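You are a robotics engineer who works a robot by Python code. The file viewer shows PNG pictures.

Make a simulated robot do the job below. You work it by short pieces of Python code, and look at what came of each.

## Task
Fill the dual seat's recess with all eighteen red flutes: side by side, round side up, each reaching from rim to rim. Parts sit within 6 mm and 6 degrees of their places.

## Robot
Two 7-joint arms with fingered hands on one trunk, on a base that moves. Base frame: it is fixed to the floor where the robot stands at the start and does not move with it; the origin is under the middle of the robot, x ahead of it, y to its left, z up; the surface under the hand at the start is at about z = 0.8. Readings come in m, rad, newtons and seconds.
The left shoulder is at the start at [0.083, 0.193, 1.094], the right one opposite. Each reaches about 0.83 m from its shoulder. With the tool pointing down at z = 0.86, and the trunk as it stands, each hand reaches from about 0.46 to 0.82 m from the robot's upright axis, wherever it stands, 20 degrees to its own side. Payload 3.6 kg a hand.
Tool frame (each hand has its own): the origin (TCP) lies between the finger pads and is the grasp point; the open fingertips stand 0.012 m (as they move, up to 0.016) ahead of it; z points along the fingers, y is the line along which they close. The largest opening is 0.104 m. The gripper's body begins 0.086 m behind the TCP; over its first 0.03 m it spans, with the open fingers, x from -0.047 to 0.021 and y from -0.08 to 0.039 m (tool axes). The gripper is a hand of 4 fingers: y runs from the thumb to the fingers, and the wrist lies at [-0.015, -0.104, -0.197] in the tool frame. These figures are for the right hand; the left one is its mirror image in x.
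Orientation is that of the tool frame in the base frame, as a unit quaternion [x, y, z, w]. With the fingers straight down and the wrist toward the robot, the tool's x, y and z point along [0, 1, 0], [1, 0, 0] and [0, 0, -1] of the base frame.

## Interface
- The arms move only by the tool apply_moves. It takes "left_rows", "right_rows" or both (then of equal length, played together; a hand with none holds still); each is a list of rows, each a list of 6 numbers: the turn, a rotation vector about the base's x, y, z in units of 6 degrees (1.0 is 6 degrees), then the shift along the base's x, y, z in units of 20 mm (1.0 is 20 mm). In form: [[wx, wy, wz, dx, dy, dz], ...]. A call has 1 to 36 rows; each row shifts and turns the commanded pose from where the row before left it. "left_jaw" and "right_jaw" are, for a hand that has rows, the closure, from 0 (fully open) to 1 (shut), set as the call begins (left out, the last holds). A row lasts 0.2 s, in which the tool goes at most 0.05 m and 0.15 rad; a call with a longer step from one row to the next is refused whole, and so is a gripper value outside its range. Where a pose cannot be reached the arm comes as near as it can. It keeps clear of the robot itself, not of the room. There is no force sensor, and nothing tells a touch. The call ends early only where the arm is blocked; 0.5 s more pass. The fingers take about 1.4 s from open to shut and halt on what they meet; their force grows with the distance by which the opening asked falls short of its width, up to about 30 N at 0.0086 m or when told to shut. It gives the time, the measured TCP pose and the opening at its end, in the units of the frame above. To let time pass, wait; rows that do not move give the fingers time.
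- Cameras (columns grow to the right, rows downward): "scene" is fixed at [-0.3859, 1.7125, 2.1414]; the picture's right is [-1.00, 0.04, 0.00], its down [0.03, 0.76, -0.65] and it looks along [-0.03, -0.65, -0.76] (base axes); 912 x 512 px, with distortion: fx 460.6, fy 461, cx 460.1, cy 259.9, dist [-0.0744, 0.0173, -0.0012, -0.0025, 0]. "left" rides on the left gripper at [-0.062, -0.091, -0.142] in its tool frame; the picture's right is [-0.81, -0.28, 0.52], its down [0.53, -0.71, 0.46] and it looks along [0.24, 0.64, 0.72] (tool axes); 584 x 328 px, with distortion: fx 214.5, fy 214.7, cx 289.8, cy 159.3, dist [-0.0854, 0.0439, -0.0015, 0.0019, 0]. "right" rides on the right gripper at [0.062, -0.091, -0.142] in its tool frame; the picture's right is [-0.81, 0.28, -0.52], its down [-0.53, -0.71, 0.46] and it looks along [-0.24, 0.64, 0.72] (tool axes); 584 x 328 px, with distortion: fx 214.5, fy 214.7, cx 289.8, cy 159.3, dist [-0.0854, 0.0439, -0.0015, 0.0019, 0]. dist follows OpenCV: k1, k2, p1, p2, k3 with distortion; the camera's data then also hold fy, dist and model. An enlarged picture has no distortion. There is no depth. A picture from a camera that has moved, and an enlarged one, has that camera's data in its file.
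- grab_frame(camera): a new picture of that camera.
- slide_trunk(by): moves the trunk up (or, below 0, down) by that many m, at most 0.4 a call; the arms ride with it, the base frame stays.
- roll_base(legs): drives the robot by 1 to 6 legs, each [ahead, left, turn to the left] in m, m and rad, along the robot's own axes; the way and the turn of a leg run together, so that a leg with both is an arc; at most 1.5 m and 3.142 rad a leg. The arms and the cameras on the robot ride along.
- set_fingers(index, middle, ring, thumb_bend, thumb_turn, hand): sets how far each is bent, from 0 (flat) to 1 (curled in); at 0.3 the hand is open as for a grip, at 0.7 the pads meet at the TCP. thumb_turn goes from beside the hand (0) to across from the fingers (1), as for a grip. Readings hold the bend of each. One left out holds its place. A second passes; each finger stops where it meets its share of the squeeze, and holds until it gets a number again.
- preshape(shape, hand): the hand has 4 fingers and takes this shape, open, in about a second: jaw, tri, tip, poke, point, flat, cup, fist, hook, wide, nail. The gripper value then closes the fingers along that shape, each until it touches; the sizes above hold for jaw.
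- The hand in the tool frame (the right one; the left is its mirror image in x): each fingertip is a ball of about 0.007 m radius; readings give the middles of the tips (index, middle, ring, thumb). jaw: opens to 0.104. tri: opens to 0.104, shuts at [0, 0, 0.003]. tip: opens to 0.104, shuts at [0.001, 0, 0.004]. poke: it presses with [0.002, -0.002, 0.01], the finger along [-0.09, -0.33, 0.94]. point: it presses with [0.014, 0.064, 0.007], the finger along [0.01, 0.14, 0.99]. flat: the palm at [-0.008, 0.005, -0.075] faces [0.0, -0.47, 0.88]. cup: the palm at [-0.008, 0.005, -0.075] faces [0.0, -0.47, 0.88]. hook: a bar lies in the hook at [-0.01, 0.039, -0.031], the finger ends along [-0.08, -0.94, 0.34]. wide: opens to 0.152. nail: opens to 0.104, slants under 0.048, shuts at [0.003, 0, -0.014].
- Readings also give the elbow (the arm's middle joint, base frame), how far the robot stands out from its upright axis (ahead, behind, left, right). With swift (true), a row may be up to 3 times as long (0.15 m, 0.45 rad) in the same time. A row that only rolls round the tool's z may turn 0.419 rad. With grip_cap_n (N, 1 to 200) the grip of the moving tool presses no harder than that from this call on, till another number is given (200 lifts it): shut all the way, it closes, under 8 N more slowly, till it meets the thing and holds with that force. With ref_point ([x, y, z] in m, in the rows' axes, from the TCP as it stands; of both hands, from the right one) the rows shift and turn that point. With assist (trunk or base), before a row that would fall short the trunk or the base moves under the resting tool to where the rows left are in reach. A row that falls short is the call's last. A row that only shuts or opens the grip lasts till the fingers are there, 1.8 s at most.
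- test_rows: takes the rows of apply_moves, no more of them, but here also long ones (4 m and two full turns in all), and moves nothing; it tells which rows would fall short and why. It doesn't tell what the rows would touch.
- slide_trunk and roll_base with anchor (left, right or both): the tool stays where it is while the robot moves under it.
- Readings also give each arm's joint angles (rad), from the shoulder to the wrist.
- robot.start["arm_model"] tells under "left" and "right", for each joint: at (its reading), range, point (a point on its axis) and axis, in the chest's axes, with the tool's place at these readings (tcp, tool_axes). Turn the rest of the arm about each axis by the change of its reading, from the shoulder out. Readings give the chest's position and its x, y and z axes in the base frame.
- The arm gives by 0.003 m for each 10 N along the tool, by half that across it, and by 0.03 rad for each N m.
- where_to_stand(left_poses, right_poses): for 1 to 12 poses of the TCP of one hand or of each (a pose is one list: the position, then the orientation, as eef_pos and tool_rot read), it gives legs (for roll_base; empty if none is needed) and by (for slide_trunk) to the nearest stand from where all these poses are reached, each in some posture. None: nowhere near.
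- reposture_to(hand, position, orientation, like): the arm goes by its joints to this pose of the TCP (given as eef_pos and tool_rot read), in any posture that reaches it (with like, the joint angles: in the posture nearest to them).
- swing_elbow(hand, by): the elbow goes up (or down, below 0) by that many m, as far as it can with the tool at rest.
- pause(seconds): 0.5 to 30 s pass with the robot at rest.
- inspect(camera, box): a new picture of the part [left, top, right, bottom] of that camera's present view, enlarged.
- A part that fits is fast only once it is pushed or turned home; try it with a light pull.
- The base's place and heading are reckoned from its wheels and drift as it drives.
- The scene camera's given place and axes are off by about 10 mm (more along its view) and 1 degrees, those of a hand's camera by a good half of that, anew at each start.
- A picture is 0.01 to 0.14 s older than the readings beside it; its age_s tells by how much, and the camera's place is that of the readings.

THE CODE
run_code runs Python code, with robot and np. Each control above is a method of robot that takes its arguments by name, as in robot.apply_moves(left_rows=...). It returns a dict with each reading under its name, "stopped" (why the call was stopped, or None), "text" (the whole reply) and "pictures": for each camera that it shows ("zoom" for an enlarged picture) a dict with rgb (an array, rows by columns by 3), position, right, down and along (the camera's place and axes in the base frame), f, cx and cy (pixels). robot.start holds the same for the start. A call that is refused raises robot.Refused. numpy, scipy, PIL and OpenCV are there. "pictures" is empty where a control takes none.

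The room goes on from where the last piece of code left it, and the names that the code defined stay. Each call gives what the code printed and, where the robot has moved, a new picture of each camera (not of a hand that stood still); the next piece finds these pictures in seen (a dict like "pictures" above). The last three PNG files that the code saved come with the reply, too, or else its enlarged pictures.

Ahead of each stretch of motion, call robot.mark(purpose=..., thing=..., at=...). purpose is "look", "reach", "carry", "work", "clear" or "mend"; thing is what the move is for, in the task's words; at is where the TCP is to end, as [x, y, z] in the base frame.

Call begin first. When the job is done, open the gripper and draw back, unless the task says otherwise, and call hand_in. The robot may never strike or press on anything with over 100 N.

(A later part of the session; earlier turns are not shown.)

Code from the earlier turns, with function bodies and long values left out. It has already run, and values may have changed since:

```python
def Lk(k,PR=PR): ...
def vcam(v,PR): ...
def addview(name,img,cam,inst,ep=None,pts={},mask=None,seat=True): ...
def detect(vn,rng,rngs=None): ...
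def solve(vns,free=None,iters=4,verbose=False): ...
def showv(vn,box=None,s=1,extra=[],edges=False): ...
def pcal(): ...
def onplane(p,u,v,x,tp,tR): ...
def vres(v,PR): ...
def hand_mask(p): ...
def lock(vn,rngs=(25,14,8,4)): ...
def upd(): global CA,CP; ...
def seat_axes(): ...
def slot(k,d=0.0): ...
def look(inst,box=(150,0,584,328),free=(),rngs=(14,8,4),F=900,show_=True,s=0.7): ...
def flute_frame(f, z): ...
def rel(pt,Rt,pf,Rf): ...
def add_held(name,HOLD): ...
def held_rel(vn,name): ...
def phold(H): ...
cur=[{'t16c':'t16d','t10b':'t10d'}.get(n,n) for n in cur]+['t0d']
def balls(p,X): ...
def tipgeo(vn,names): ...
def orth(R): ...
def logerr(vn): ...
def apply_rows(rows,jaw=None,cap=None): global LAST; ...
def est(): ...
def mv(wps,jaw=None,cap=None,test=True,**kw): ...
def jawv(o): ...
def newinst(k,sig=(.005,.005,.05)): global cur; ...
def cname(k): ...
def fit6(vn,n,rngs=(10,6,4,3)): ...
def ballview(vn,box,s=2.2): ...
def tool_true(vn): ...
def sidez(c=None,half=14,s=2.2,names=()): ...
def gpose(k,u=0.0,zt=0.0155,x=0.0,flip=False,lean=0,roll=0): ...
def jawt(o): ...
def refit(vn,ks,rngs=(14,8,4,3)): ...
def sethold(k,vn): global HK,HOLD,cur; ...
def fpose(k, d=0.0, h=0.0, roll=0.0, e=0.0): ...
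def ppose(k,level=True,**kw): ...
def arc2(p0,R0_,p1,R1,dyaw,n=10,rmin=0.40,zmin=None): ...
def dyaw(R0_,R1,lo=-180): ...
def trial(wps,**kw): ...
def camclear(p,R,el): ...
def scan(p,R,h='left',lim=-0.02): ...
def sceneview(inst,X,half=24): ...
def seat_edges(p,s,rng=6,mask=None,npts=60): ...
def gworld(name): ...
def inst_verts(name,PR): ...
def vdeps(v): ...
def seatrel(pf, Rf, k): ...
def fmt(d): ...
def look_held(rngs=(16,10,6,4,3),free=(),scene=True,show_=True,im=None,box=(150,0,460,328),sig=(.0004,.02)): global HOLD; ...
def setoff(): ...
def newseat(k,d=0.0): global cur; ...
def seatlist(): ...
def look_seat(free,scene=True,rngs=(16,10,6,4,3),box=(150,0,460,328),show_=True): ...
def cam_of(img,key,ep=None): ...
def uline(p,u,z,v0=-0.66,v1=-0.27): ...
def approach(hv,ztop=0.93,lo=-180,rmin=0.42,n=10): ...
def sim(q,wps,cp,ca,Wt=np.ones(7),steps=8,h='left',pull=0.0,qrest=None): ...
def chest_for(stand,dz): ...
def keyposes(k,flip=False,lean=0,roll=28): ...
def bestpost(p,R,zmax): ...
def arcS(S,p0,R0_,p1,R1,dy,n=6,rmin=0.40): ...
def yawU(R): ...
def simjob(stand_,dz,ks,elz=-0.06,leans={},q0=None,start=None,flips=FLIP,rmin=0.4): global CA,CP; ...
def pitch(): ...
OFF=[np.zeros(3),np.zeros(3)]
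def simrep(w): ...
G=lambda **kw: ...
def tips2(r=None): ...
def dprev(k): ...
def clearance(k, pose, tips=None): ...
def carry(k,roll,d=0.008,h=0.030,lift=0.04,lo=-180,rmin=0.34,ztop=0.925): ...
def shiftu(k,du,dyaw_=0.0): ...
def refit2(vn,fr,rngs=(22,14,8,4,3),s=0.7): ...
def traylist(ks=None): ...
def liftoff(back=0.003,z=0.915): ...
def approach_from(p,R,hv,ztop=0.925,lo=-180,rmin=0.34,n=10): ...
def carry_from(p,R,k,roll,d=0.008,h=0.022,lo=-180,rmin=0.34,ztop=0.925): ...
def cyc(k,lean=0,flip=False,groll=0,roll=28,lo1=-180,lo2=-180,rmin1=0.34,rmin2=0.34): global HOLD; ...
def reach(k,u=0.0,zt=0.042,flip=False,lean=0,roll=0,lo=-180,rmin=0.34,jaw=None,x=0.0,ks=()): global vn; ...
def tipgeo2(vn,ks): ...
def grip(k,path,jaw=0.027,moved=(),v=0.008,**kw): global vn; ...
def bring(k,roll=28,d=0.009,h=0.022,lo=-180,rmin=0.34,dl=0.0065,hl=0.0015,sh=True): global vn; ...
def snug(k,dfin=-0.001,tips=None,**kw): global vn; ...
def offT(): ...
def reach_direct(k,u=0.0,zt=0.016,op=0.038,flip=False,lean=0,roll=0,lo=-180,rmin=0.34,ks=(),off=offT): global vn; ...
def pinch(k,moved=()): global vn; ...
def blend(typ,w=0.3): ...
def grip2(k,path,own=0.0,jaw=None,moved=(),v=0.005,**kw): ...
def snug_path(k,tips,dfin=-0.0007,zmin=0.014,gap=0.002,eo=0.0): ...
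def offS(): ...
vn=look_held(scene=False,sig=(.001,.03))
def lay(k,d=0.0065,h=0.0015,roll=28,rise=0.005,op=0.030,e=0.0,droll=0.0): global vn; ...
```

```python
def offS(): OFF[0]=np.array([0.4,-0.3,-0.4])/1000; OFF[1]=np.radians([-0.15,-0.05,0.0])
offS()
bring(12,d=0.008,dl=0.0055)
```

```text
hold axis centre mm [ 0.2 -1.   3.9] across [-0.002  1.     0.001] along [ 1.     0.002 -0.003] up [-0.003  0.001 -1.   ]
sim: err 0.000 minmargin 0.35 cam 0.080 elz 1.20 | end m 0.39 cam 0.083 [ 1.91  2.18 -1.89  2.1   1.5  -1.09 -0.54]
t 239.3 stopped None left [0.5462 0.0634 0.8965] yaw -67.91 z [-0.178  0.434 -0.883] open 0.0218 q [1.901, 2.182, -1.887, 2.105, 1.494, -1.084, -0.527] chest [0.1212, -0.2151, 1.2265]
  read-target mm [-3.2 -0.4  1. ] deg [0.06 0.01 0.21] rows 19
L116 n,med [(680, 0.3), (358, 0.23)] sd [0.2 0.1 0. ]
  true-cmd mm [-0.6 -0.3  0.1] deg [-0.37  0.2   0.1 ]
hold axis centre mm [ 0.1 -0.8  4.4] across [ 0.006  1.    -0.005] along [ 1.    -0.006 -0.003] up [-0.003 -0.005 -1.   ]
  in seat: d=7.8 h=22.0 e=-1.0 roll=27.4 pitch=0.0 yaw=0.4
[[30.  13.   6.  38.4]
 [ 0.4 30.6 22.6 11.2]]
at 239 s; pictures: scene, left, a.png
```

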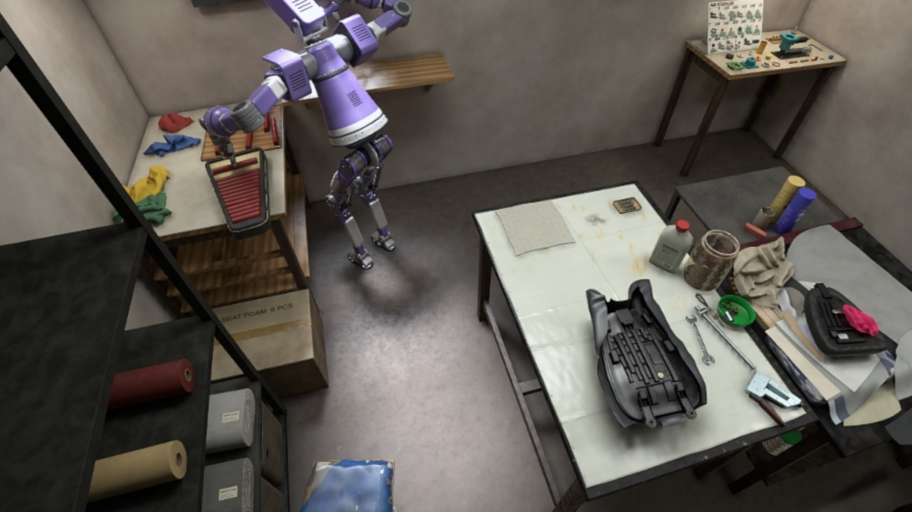

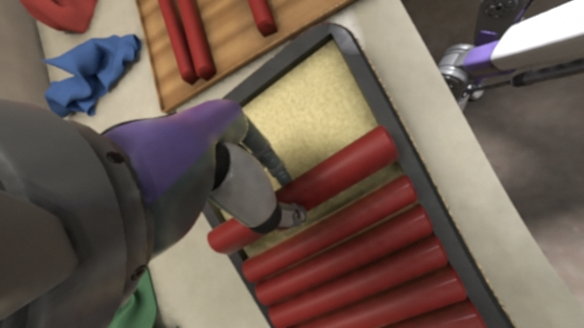

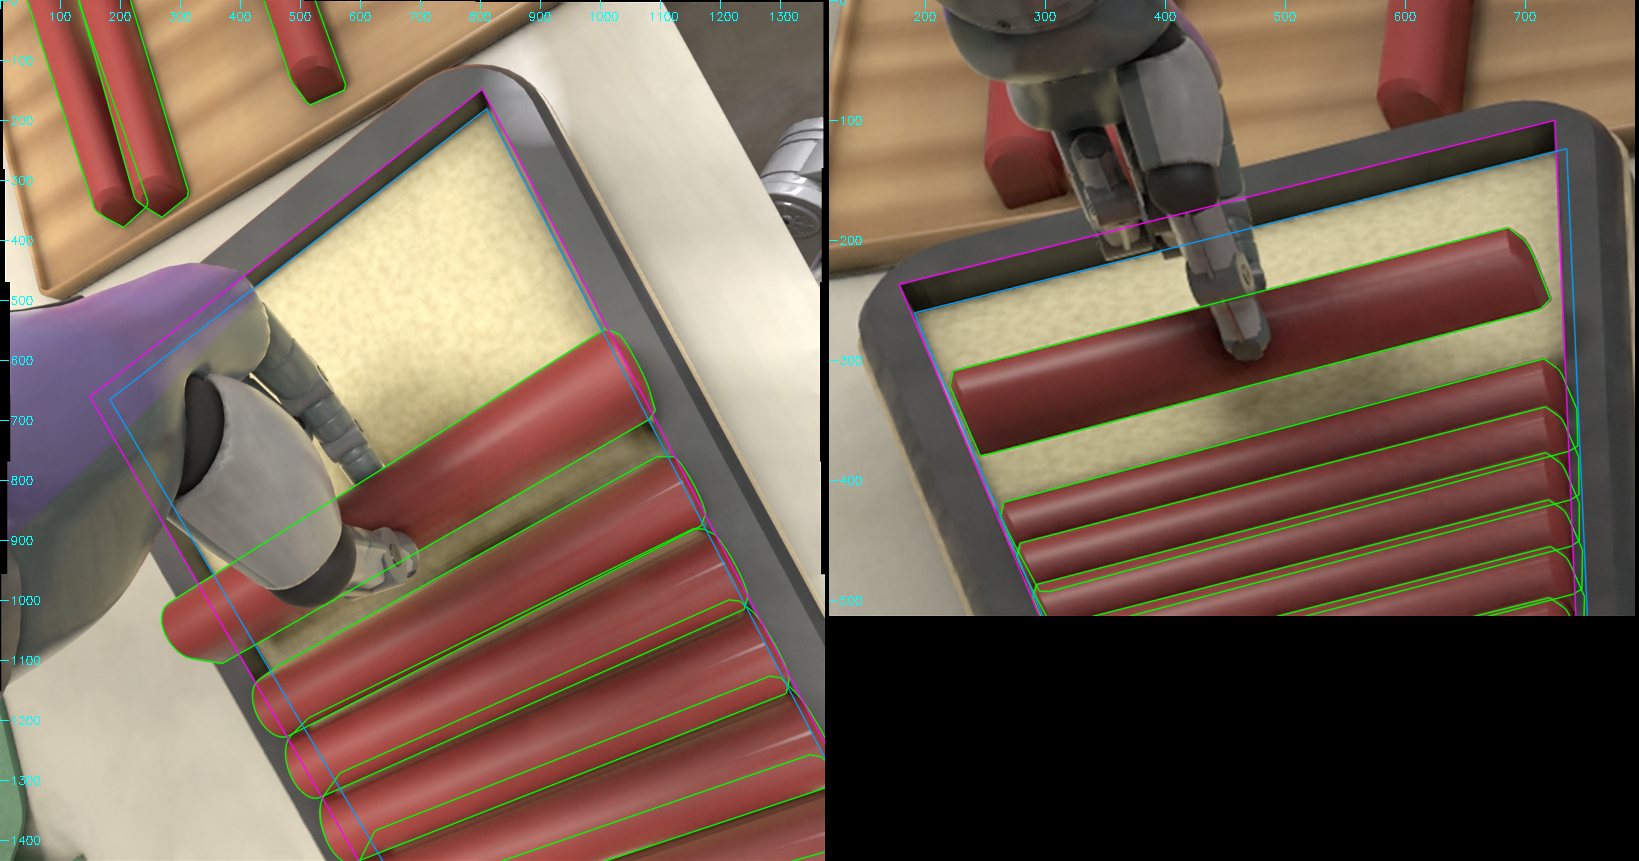

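```python
blend([0.0,-0.2,-0.6],0.35)
lay(12,d=0.005,h=0.0015,rise=0.004)
```

```text
t 240.6 stopped None left [0.5462 0.067  0.8751] yaw -68.32 z [-0.173  0.443 -0.88 ] open 0.0218 q [1.89, 2.152, -1.955, 2.077, 1.461, -1.018, -0.527] chest [0.1212, -0.2151, 1.2265]
  read-target mm [-2.2  0.4 -0.5] deg [ 0.27 -0.35  0.09] rows 4
t 241.5 stopped None left [0.5453 0.0676 0.8803] yaw -68.32 z [-0.173  0.443 -0.88 ] open 0.0269 q [1.885, 2.161, -1.937, 2.086, 1.468, -1.031, -0.529] chest [0.1211, -0.2151, 1.2265]
  read-target mm [-3.1  1.   0.7] deg [ 0.27 -0.35  0.09] rows 2
L118 n,med [(671, 0.27), (388, 0.26)]
  true-cmd mm [-1.5  0.3  0.1] deg [-0.38  0.   -0.  ]
0:(d-0.8 e-0.4 y-0.7) 1:(d-1.2 e0.3 y-0.1) 2:(d-1.8 e0.7 y0.1) 3:(d-2.3 e0.0 y0.1) 4:(d0.2 e1.5 y-1.3) 5:(d-1.0 e0.6 y-1.7) 6:(d-1.9 e1.4 y-2.3) 7:(d-1.6 e0.1 y-1.3) 8:(d-2.0 e0.1 y-1.1) 9:(d-2.0 e0.3 y-0.6) 10:(d-2.3 e-0.3 y-0.4) 11:(d-1.7 e-0.8 y0.4) 12:(d6.5 e-0.1 y0.5)
[[34.0, 15.0, 8.0, 42.4], [-6.8, 38.1, 30.1, 9.8]]
at 241 s; pictures: scene, left, a.png
```

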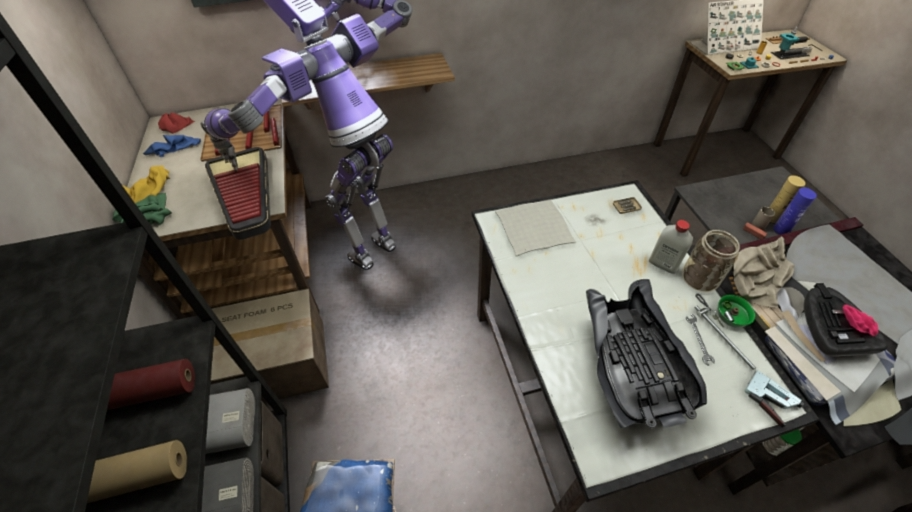

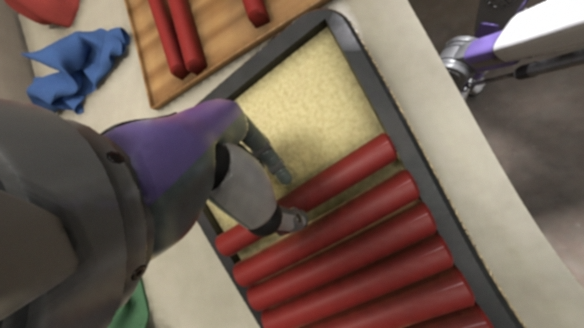

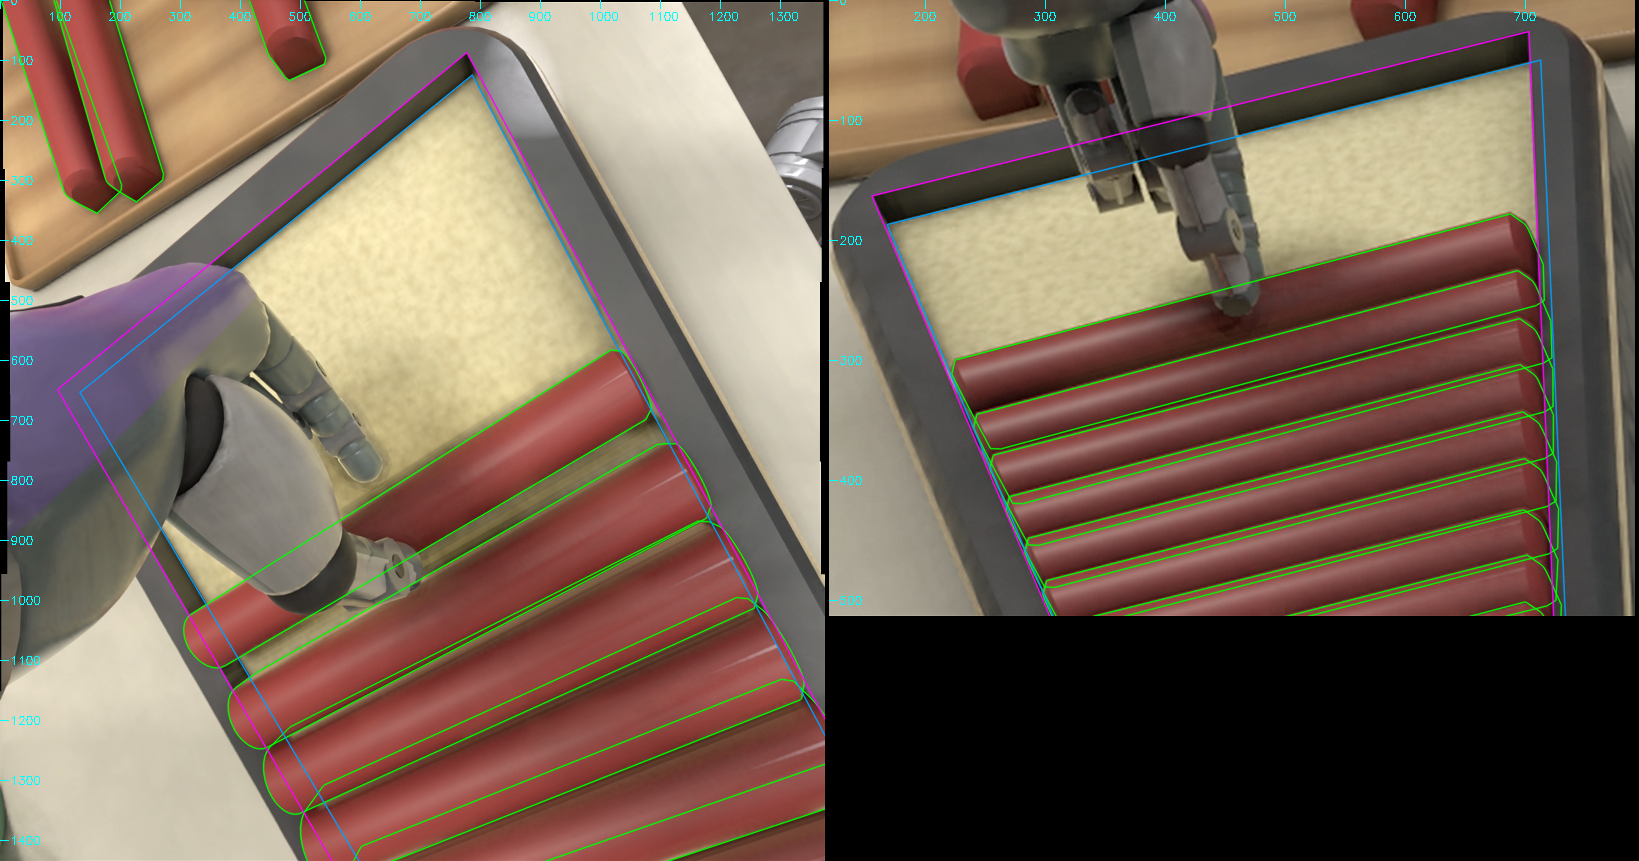

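```python
blend([-0.3,-0.2,-0.4],0.5)
snug(12,dfin=-0.0017,eo=-0.001)
w1,w2=cyc(13)
```

```text
snug shift 16.8 dz 0.3 e -0.3 [[17.7, 15.1, 8.1, 26.0], [-23.1, 38.2, 30.2, 2.0]]
t 242.8 stopped None left [0.5396 0.0832 0.8805] yaw -68.41 z [-0.171  0.443 -0.88 ] open 0.0297 q [1.894, 2.206, -1.95, 2.075, 1.477, -1.035, -0.588] chest [0.1203, -0.2159, 1.2298]
  read-target mm [-1.7  0.8  0.4] deg [ 0.3  -0.23  0.05] rows 5
L120 n,med [(643, 0.22), (395, 0.27)]
  true-cmd mm [-1.3  0.8  0.3] deg [-0.43 -0.07 -0.02]
0:(d-0.8 e-0.4 y-0.7) 1:(d-1.2 e0.3 y-0.1) 2:(d-1.8 e0.7 y0.1) 3:(d-2.3 e0.0 y0.1) 4:(d0.2 e1.5 y-1.3) 5:(d-1.0 e0.6 y-1.7) 6:(d-1.9 e1.4 y-2.3) 7:(d-1.6 e0.1 y-1.3) 8:(d-2.0 e0.1 y-1.1) 9:(d-2.0 e0.3 y-0.6) 10:(d-2.4 e-0.3 y-0.4) 11:(d-2.5 e-0.5 y-0.0) 12:(d-3.0 e0.3 y0.0)
[[17.1, 15.5, 8.5, 26.2], [-23.6, 37.7, 29.7, 1.6]]
13 0 reach err 0.000 minmargin 0.33 cam 0.080 elz 1.18 | end m 0.57 cam 0.092 [ 1.78  1.12 -2.    1.82  0.63 -1.23  2.04]
13 0 carry err 0.000 minmargin 0.39 cam 0.081 elz 1.21 | end m 0.42 cam 0.085 [ 1.93  2.14 -1.96  2.07  1.46 -1.05 -0.52]
at 243 s; pictures: scene, left, a.png
```

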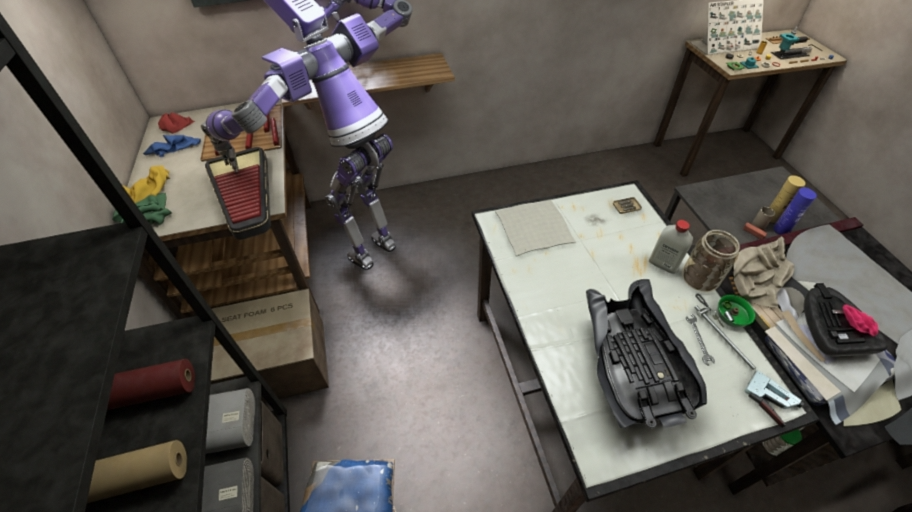

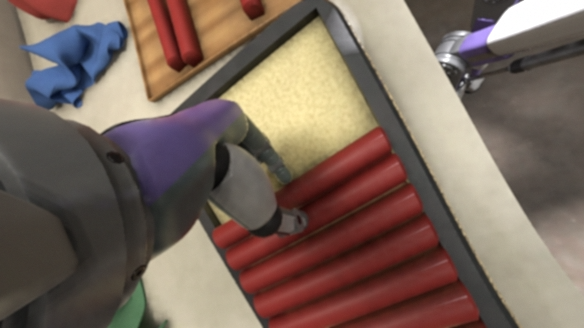

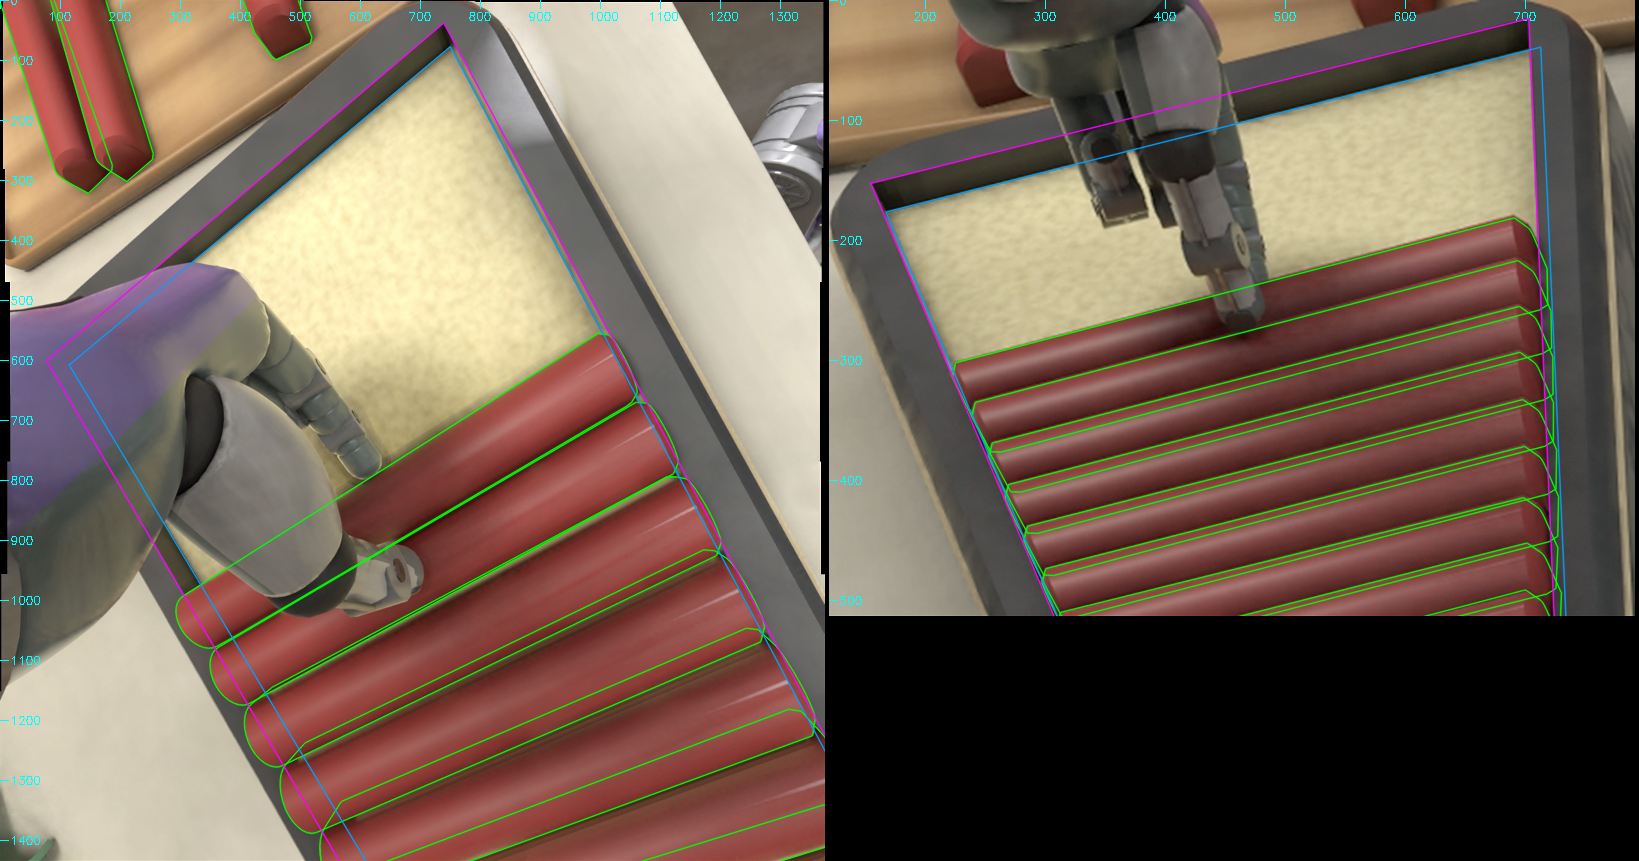

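```python
k=13
OFF[0]=np.array([-1.2,1.2,0.2])/1000
reach(13,u=-0.0066,zt=0.036,ks=(13,14))
```

```text
sim: err 0.000 minmargin 0.33 cam 0.080 elz 1.19 | end m 0.58 cam 0.092 [ 1.82  1.15 -1.98  1.88  0.65 -1.28  2.02]
t 247.1 stopped None left [ 0.6966 -0.2336  0.8475] yaw 11.20 z [-0.013 -0.003 -1.   ] open 0.0297 q [1.81, 1.152, -1.943, 1.88, 0.672, -1.29, 1.993] chest [0.1205, -0.2156, 1.2261]
  read-target mm [-0.6 -2.5  1.7] deg [-0.15  0.72  0.03] rows 19
L122 n 229 med 0.24 true-read mm [ 0.5  0.7 -0.6] deg [-0.1   0.01 -0.09] sd [0.4 0.5 0.1]
  true-cmd mm [-1.3 -0.5  1.3] deg [-0.24  0.29 -0.12]
   t13_260 index/thumb (across,along,up) [[17.2, -0.8, 19.8], [-29.1, -1.4, 20.8]]
   t14_261 index/thumb (across,along,up) [[-17.4, 12.3, 19.8], [-63.6, 14.3, 20.8]]
[[0.0003, 0.0231, 0.0037], [-0.0003, -0.0232, 0.0033]]
at 247 s; pictures: scene, left, a.png
```

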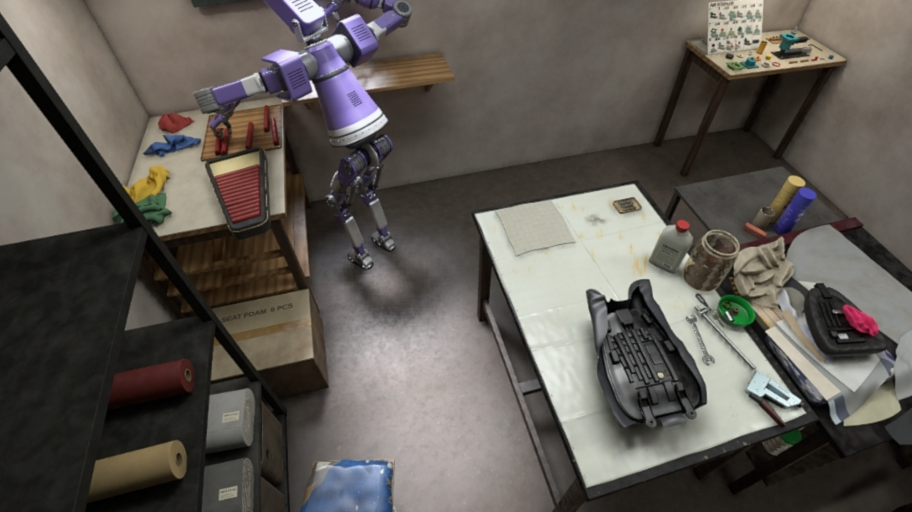

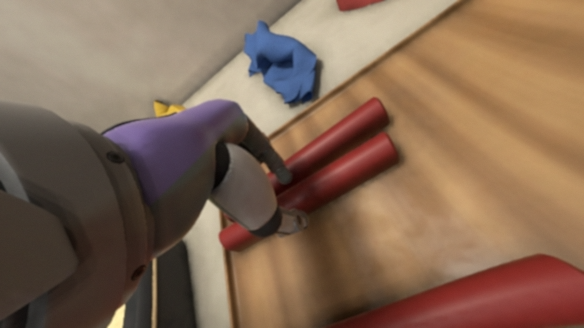

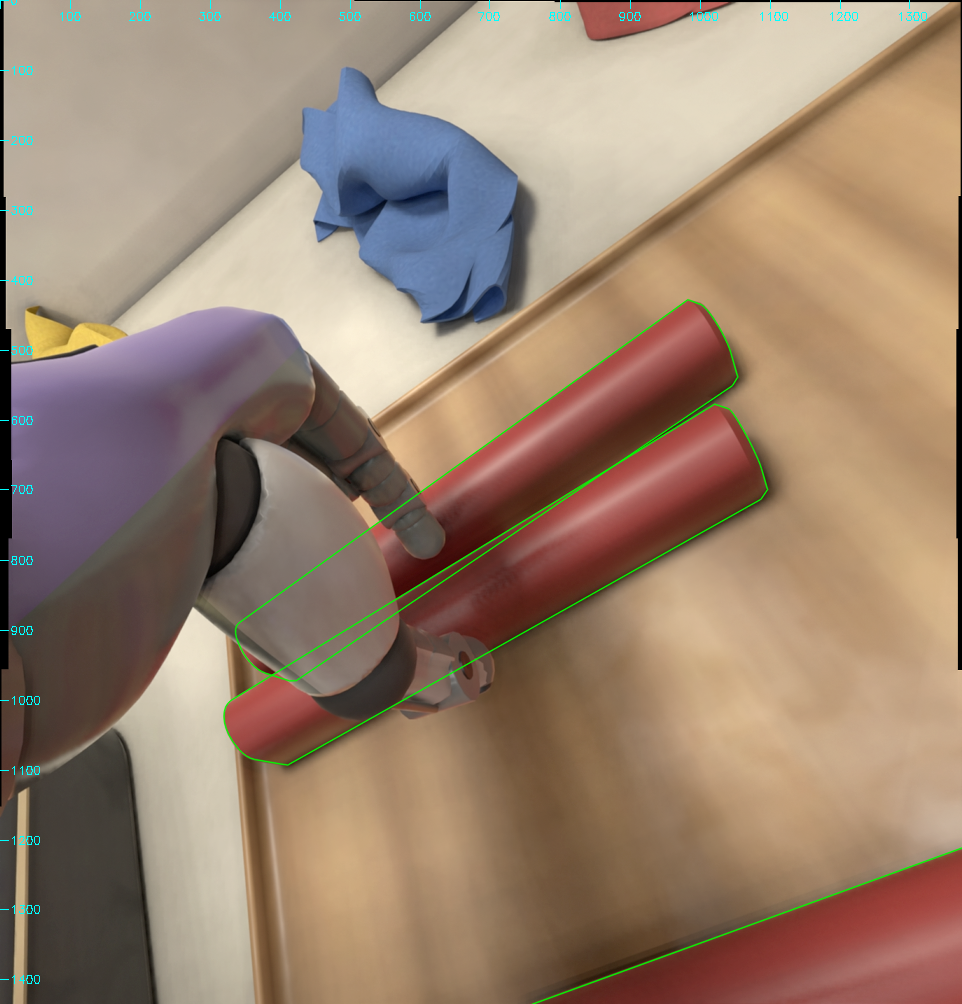

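```python
blend([-1.1,0.8,0.5],0.4)
grip2(13,[(-7,26.5),(-17.8,24.5),(-14,20),(-12.8,15.5)],own=-12,moved=[(14,0,0)],v=[0.007,0.005,0.005,0.005])
```

```text
t 248.8 stopped None left [ 0.691  -0.2322  0.8233] yaw 11.03 z [ 0.001  0.004 -1.   ] open 0.0297 q [1.761, 1.117, -1.976, 1.857, 0.614, -1.272, 2.061] chest [0.1202, -0.215, 1.229]
  read-target mm [-0.2  0.1 -2. ] deg [ 0.25 -0.06 -0.13] rows 7
t 249.9 stopped None left [ 0.691  -0.2321  0.8235] yaw 11.03 z [ 0.001  0.004 -1.   ] open 0.0194 q [1.763, 1.117, -1.976, 1.859, 0.614, -1.272, 2.063] chest [0.1202, -0.215, 1.229]
[[-0.0004, 0.0159, 0.0038], [0.0004, -0.0186, 0.0034]]
L123 n 274 med 0.15 true-read mm [-0.7  1.6  1. ] deg [-0.11 -0.27  0.32] sd [1.5 1.1 0.5]
  true-cmd mm [-2.   2.1  0. ] deg [-0.1  -0.03  0.06]
   t14_264 index/thumb (across,along,up) [[-30.4, 15.3, -2.2], [-64.8, 18.1, -2.0]]
   t13_265 index/thumb (across,along,up) [[17.6, 1.2, -2.2], [-16.9, 1.8, -2.0]]
13:(0.6274,-0.3674,11.0) 14:(0.6761,-0.3801,14.7)
at 250 s; pictures: scene, left, a.png
```

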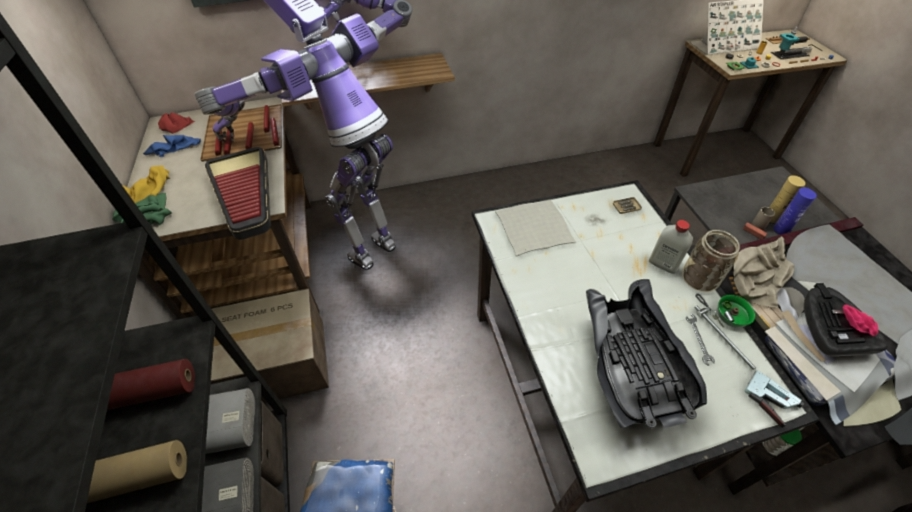

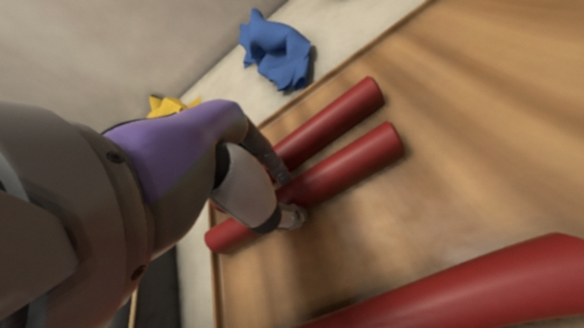

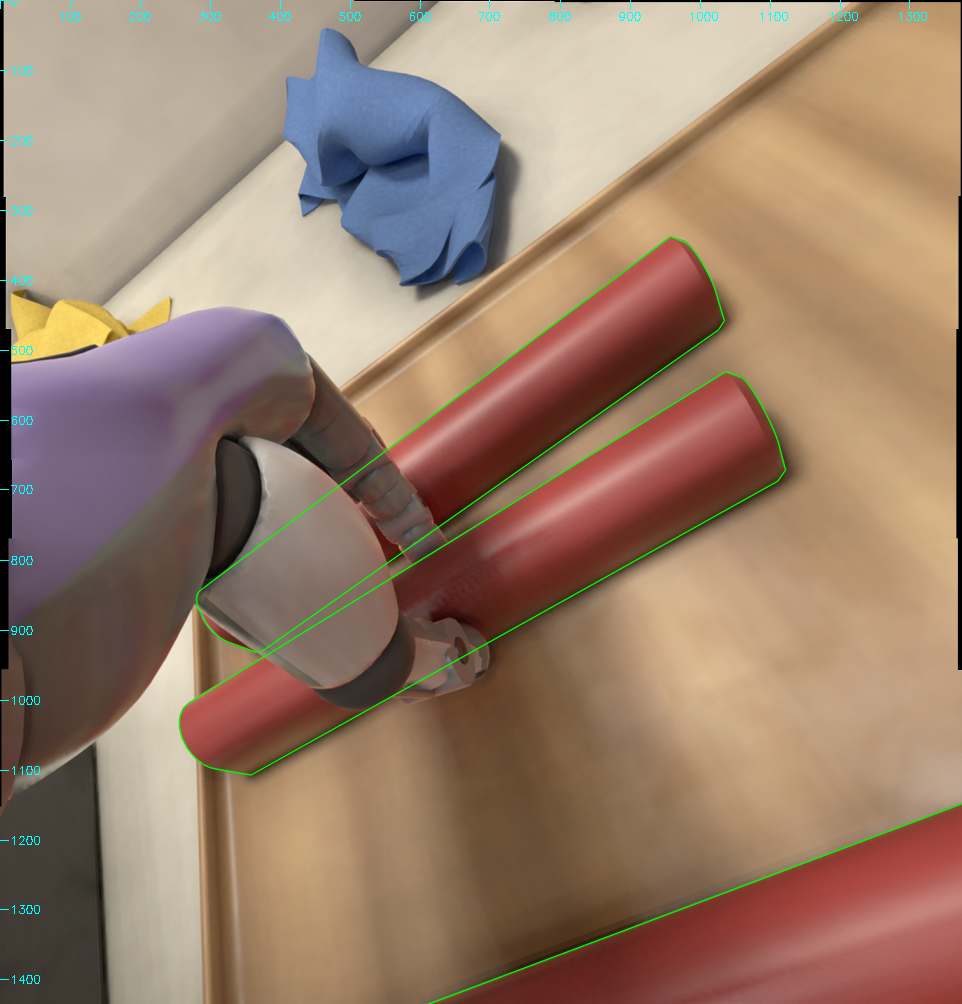

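```python
sethold(13,vn)
cur=['t14_261' if n.startswith('t14') else n for n in cur]
OFF[0]=np.array([-0.4,0.0,0.0])/1000; OFF[1]=np.radians([-0.25,0,0])
bring(13,d=0.008,dl=0.005,sh=False)
```

```text
hold axis centre mm [-1.5 -1.7  2. ] across [-0.007  1.     0.006] along [1.    0.007 0.001] up [ 0.001  0.006 -1.   ]
sim: err 0.000 minmargin 0.39 cam 0.082 elz 1.21 | end m 0.42 cam 0.085 [ 1.92  2.1  -1.91  2.09  1.47 -1.08 -0.45]
t 254.2 stopped None left [0.5593 0.0406 0.8947] yaw -68.05 z [-0.172  0.439 -0.882] open 0.0185 q [1.937, 2.112, -1.902, 2.103, 1.466, -1.101, -0.452] chest [0.1214, -0.2158, 1.2254]
  read-target mm [-1.2  0.   1.2] deg [ 0.44  0.19 -0.26] rows 19
L124 n,med [(622, 0.31), (377, 0.26)] sd [0.2 0.1 0. ]
  true-cmd mm [-0.4  0.7  0.5] deg [-0.1   0.55 -0.24]
hold axis centre mm [-1.3 -1.8  2. ] across [-0.004  1.    -0.008] along [ 1.     0.004 -0.005] up [-0.005 -0.008 -1.   ]
  in seat: d=7.5 h=22.6 e=0.5 roll=27.2 pitch=0.1 yaw=-0.4
[[28.5 11.2  4.2 38.4]
 [-1.6 28.  20.   9.4]]
at 254 s; pictures: scene, left, a.png
```

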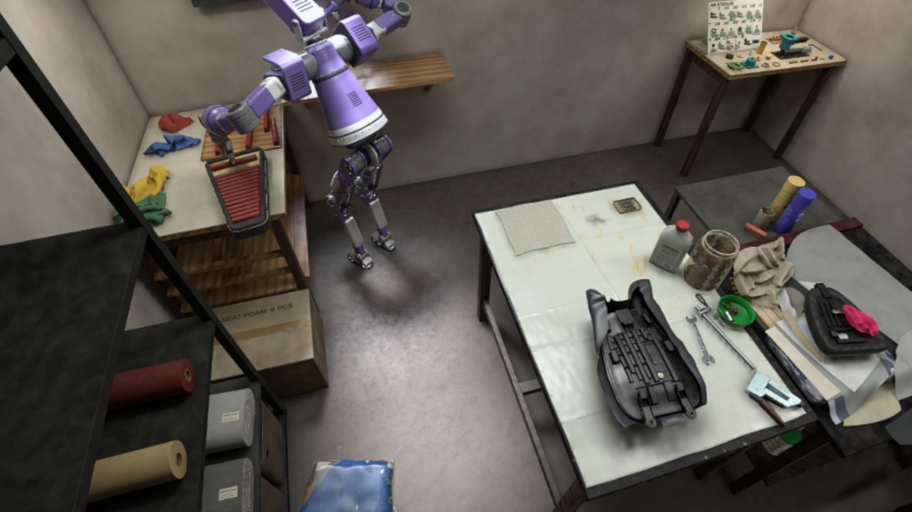

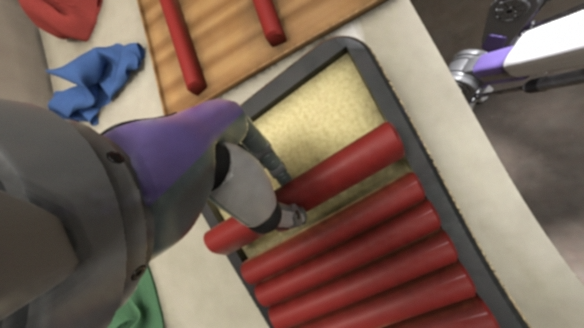

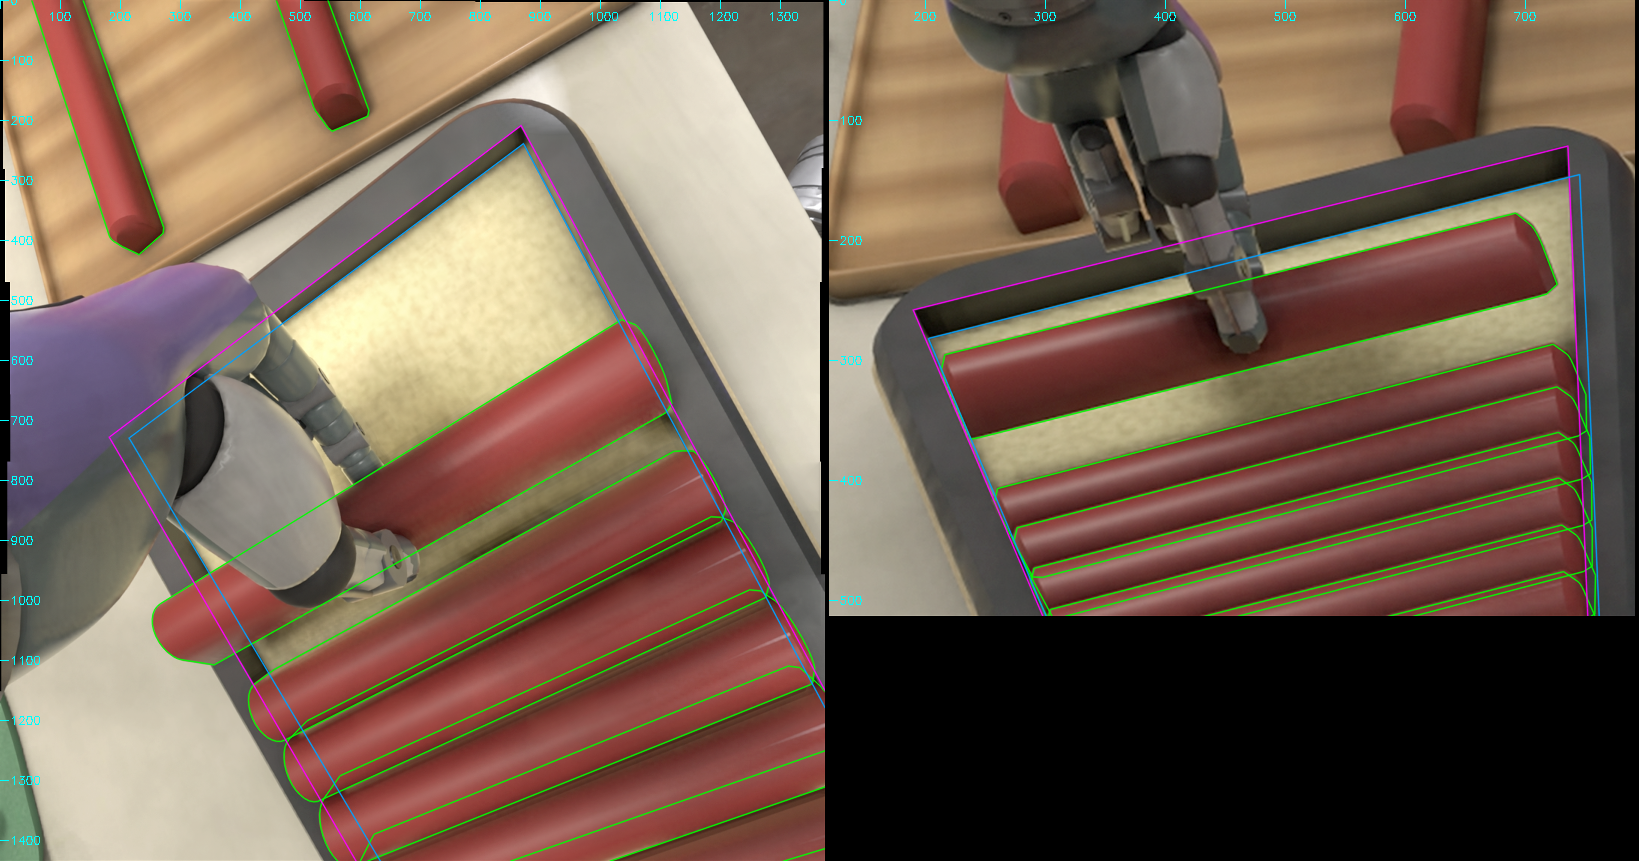

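```python
blend([-0.6,0.2,-0.1],0.35)
lay(13,d=0.005,h=0.0015,rise=0.005)
```

```text
t 255.5 stopped None left [0.558  0.0438 0.8729] yaw -67.48 z [-0.173  0.444 -0.879] open 0.018 q [1.922, 2.084, -1.969, 2.082, 1.424, -1.028, -0.428] chest [0.1213, -0.2157, 1.2254]
  read-target mm [-1.3  0.6 -0. ] deg [ 0.24 -0.63  0.14] rows 4
t 256.4 stopped None left [0.5581 0.0421 0.878 ] yaw -67.61 z [-0.172  0.444 -0.879] open 0.0233 q [1.918, 2.093, -1.95, 2.091, 1.431, -1.042, -0.429] chest [0.1213, -0.2158, 1.2254]
  read-target mm [-1.2 -1.1  0.1] deg [ 0.23 -0.61  0.03] rows 2
L126 n,med [(613, 0.27), (388, 0.25)]
  true-cmd mm [-0.9  0.5 -0.1] deg [-0.32  0.07 -0.12]
0:(d-0.8 e-0.4 y-0.7) 1:(d-1.2 e0.3 y-0.1) 2:(d-1.8 e0.7 y0.1) 3:(d-2.3 e0.0 y0.1) 4:(d0.2 e1.5 y-1.3) 5:(d-1.0 e0.6 y-1.7) 6:(d-1.9 e1.4 y-2.3) 7:(d-1.6 e0.1 y-1.3) 8:(d-2.0 e0.1 y-1.1) 9:(d-2.0 e0.3 y-0.6) 10:(d-2.4 e-0.3 y-0.4) 11:(d-2.5 e-0.5 y-0.0) 12:(d-3.0 e0.3 y0.0) 13:(d7.0 e0.1 y2.3)
[[34.5, 12.8, 5.8, 44.3], [-6.3, 35.8, 27.8, 9.6]]
at 256 s; pictures: scene, left, a.png
```

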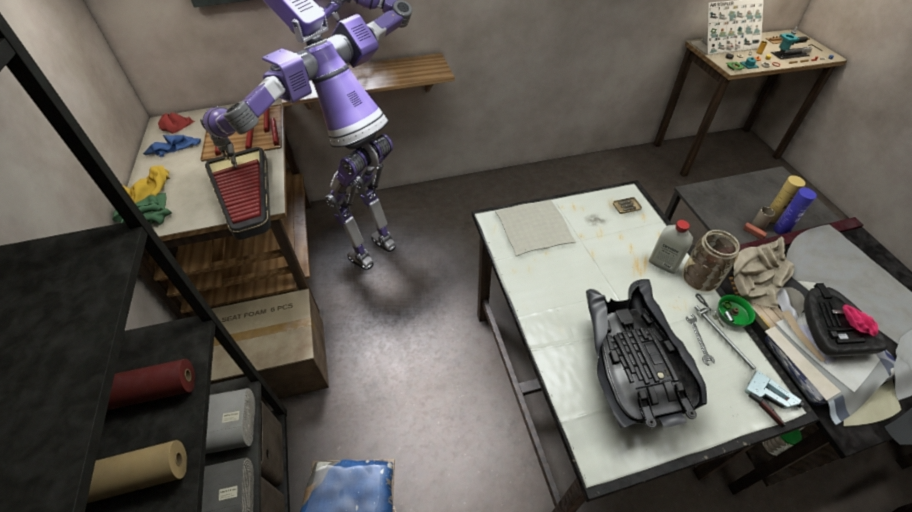

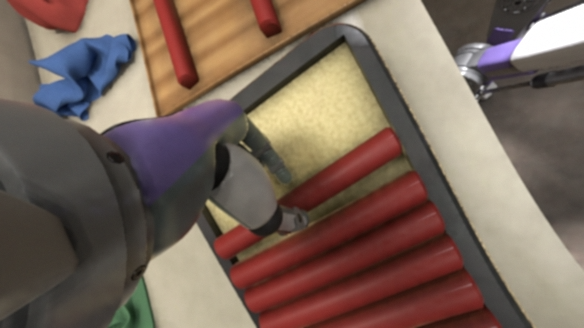

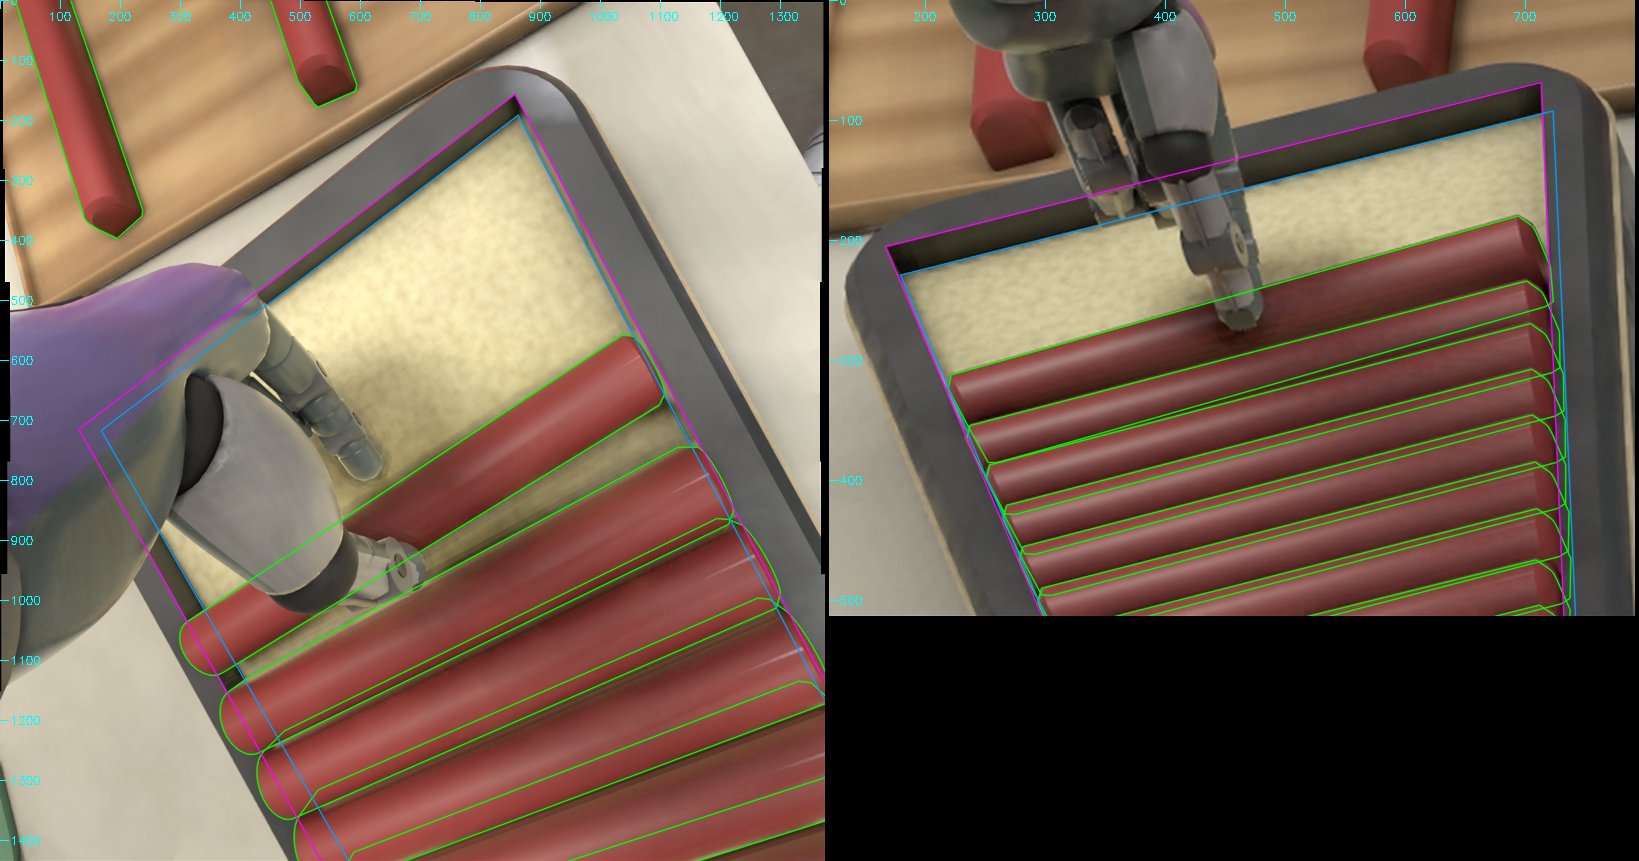

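```python
snug(13,dfin=-0.0009,eo=-0.010)
w1,w2=cyc(14)
```

```text
snug shift 16.0 dz 2.4 e -11.2 [[18.5, 15.1, 8.1, 28.2], [-22.4, 38.2, 30.2, 2.5]]
t 258.1 stopped None left [0.541  0.0538 0.878 ] yaw -67.61 z [-0.172  0.444 -0.879] open 0.0308 q [1.918, 2.161, -1.957, 2.133, 1.419, -1.045, -0.454] chest [0.1213, -0.2158, 1.2253]
  read-target mm [-1.5 -0.3 -2.1] deg [ 0.45 -0.13 -0.09] rows 6
L128 n,med [(696, 0.26), (394, 0.27)]
  true-cmd mm [-1.4  0.  -1.3] deg [-0.31  0.03 -0.14]
0:(d-0.8 e-0.4 y-0.7) 1:(d-1.2 e0.3 y-0.1) 2:(d-1.8 e0.7 y0.1) 3:(d-2.3 e0.0 y0.1) 4:(d0.2 e1.5 y-1.3) 5:(d-1.0 e0.6 y-1.7) 6:(d-1.9 e1.4 y-2.3) 7:(d-1.6 e0.1 y-1.3) 8:(d-2.0 e0.1 y-1.1) 9:(d-2.0 e0.3 y-0.6) 10:(d-2.4 e-0.3 y-0.4) 11:(d-2.4 e-0.4 y-0.0) 12:(d-3.2 e0.4 y-0.0) 13:(d-0.9 e0.5 y-1.0)
[[18.4, 13.8, 6.8, 28.2], [-22.3, 36.2, 28.2, 0.7]]
14 0 reach err 0.000 minmargin 0.34 cam 0.083 elz 1.18 | end m 0.58 cam 0.092 [ 1.81  1.07 -1.98  1.67  0.71 -1.19  1.98]
14 0 carry err 0.000 minmargin 0.38 cam 0.083 elz 1.20 | end m 0.43 cam 0.085 [ 1.97  2.08 -1.96  2.08  1.44 -1.08 -0.43]
at 258 s; pictures: scene, left, a.png
```

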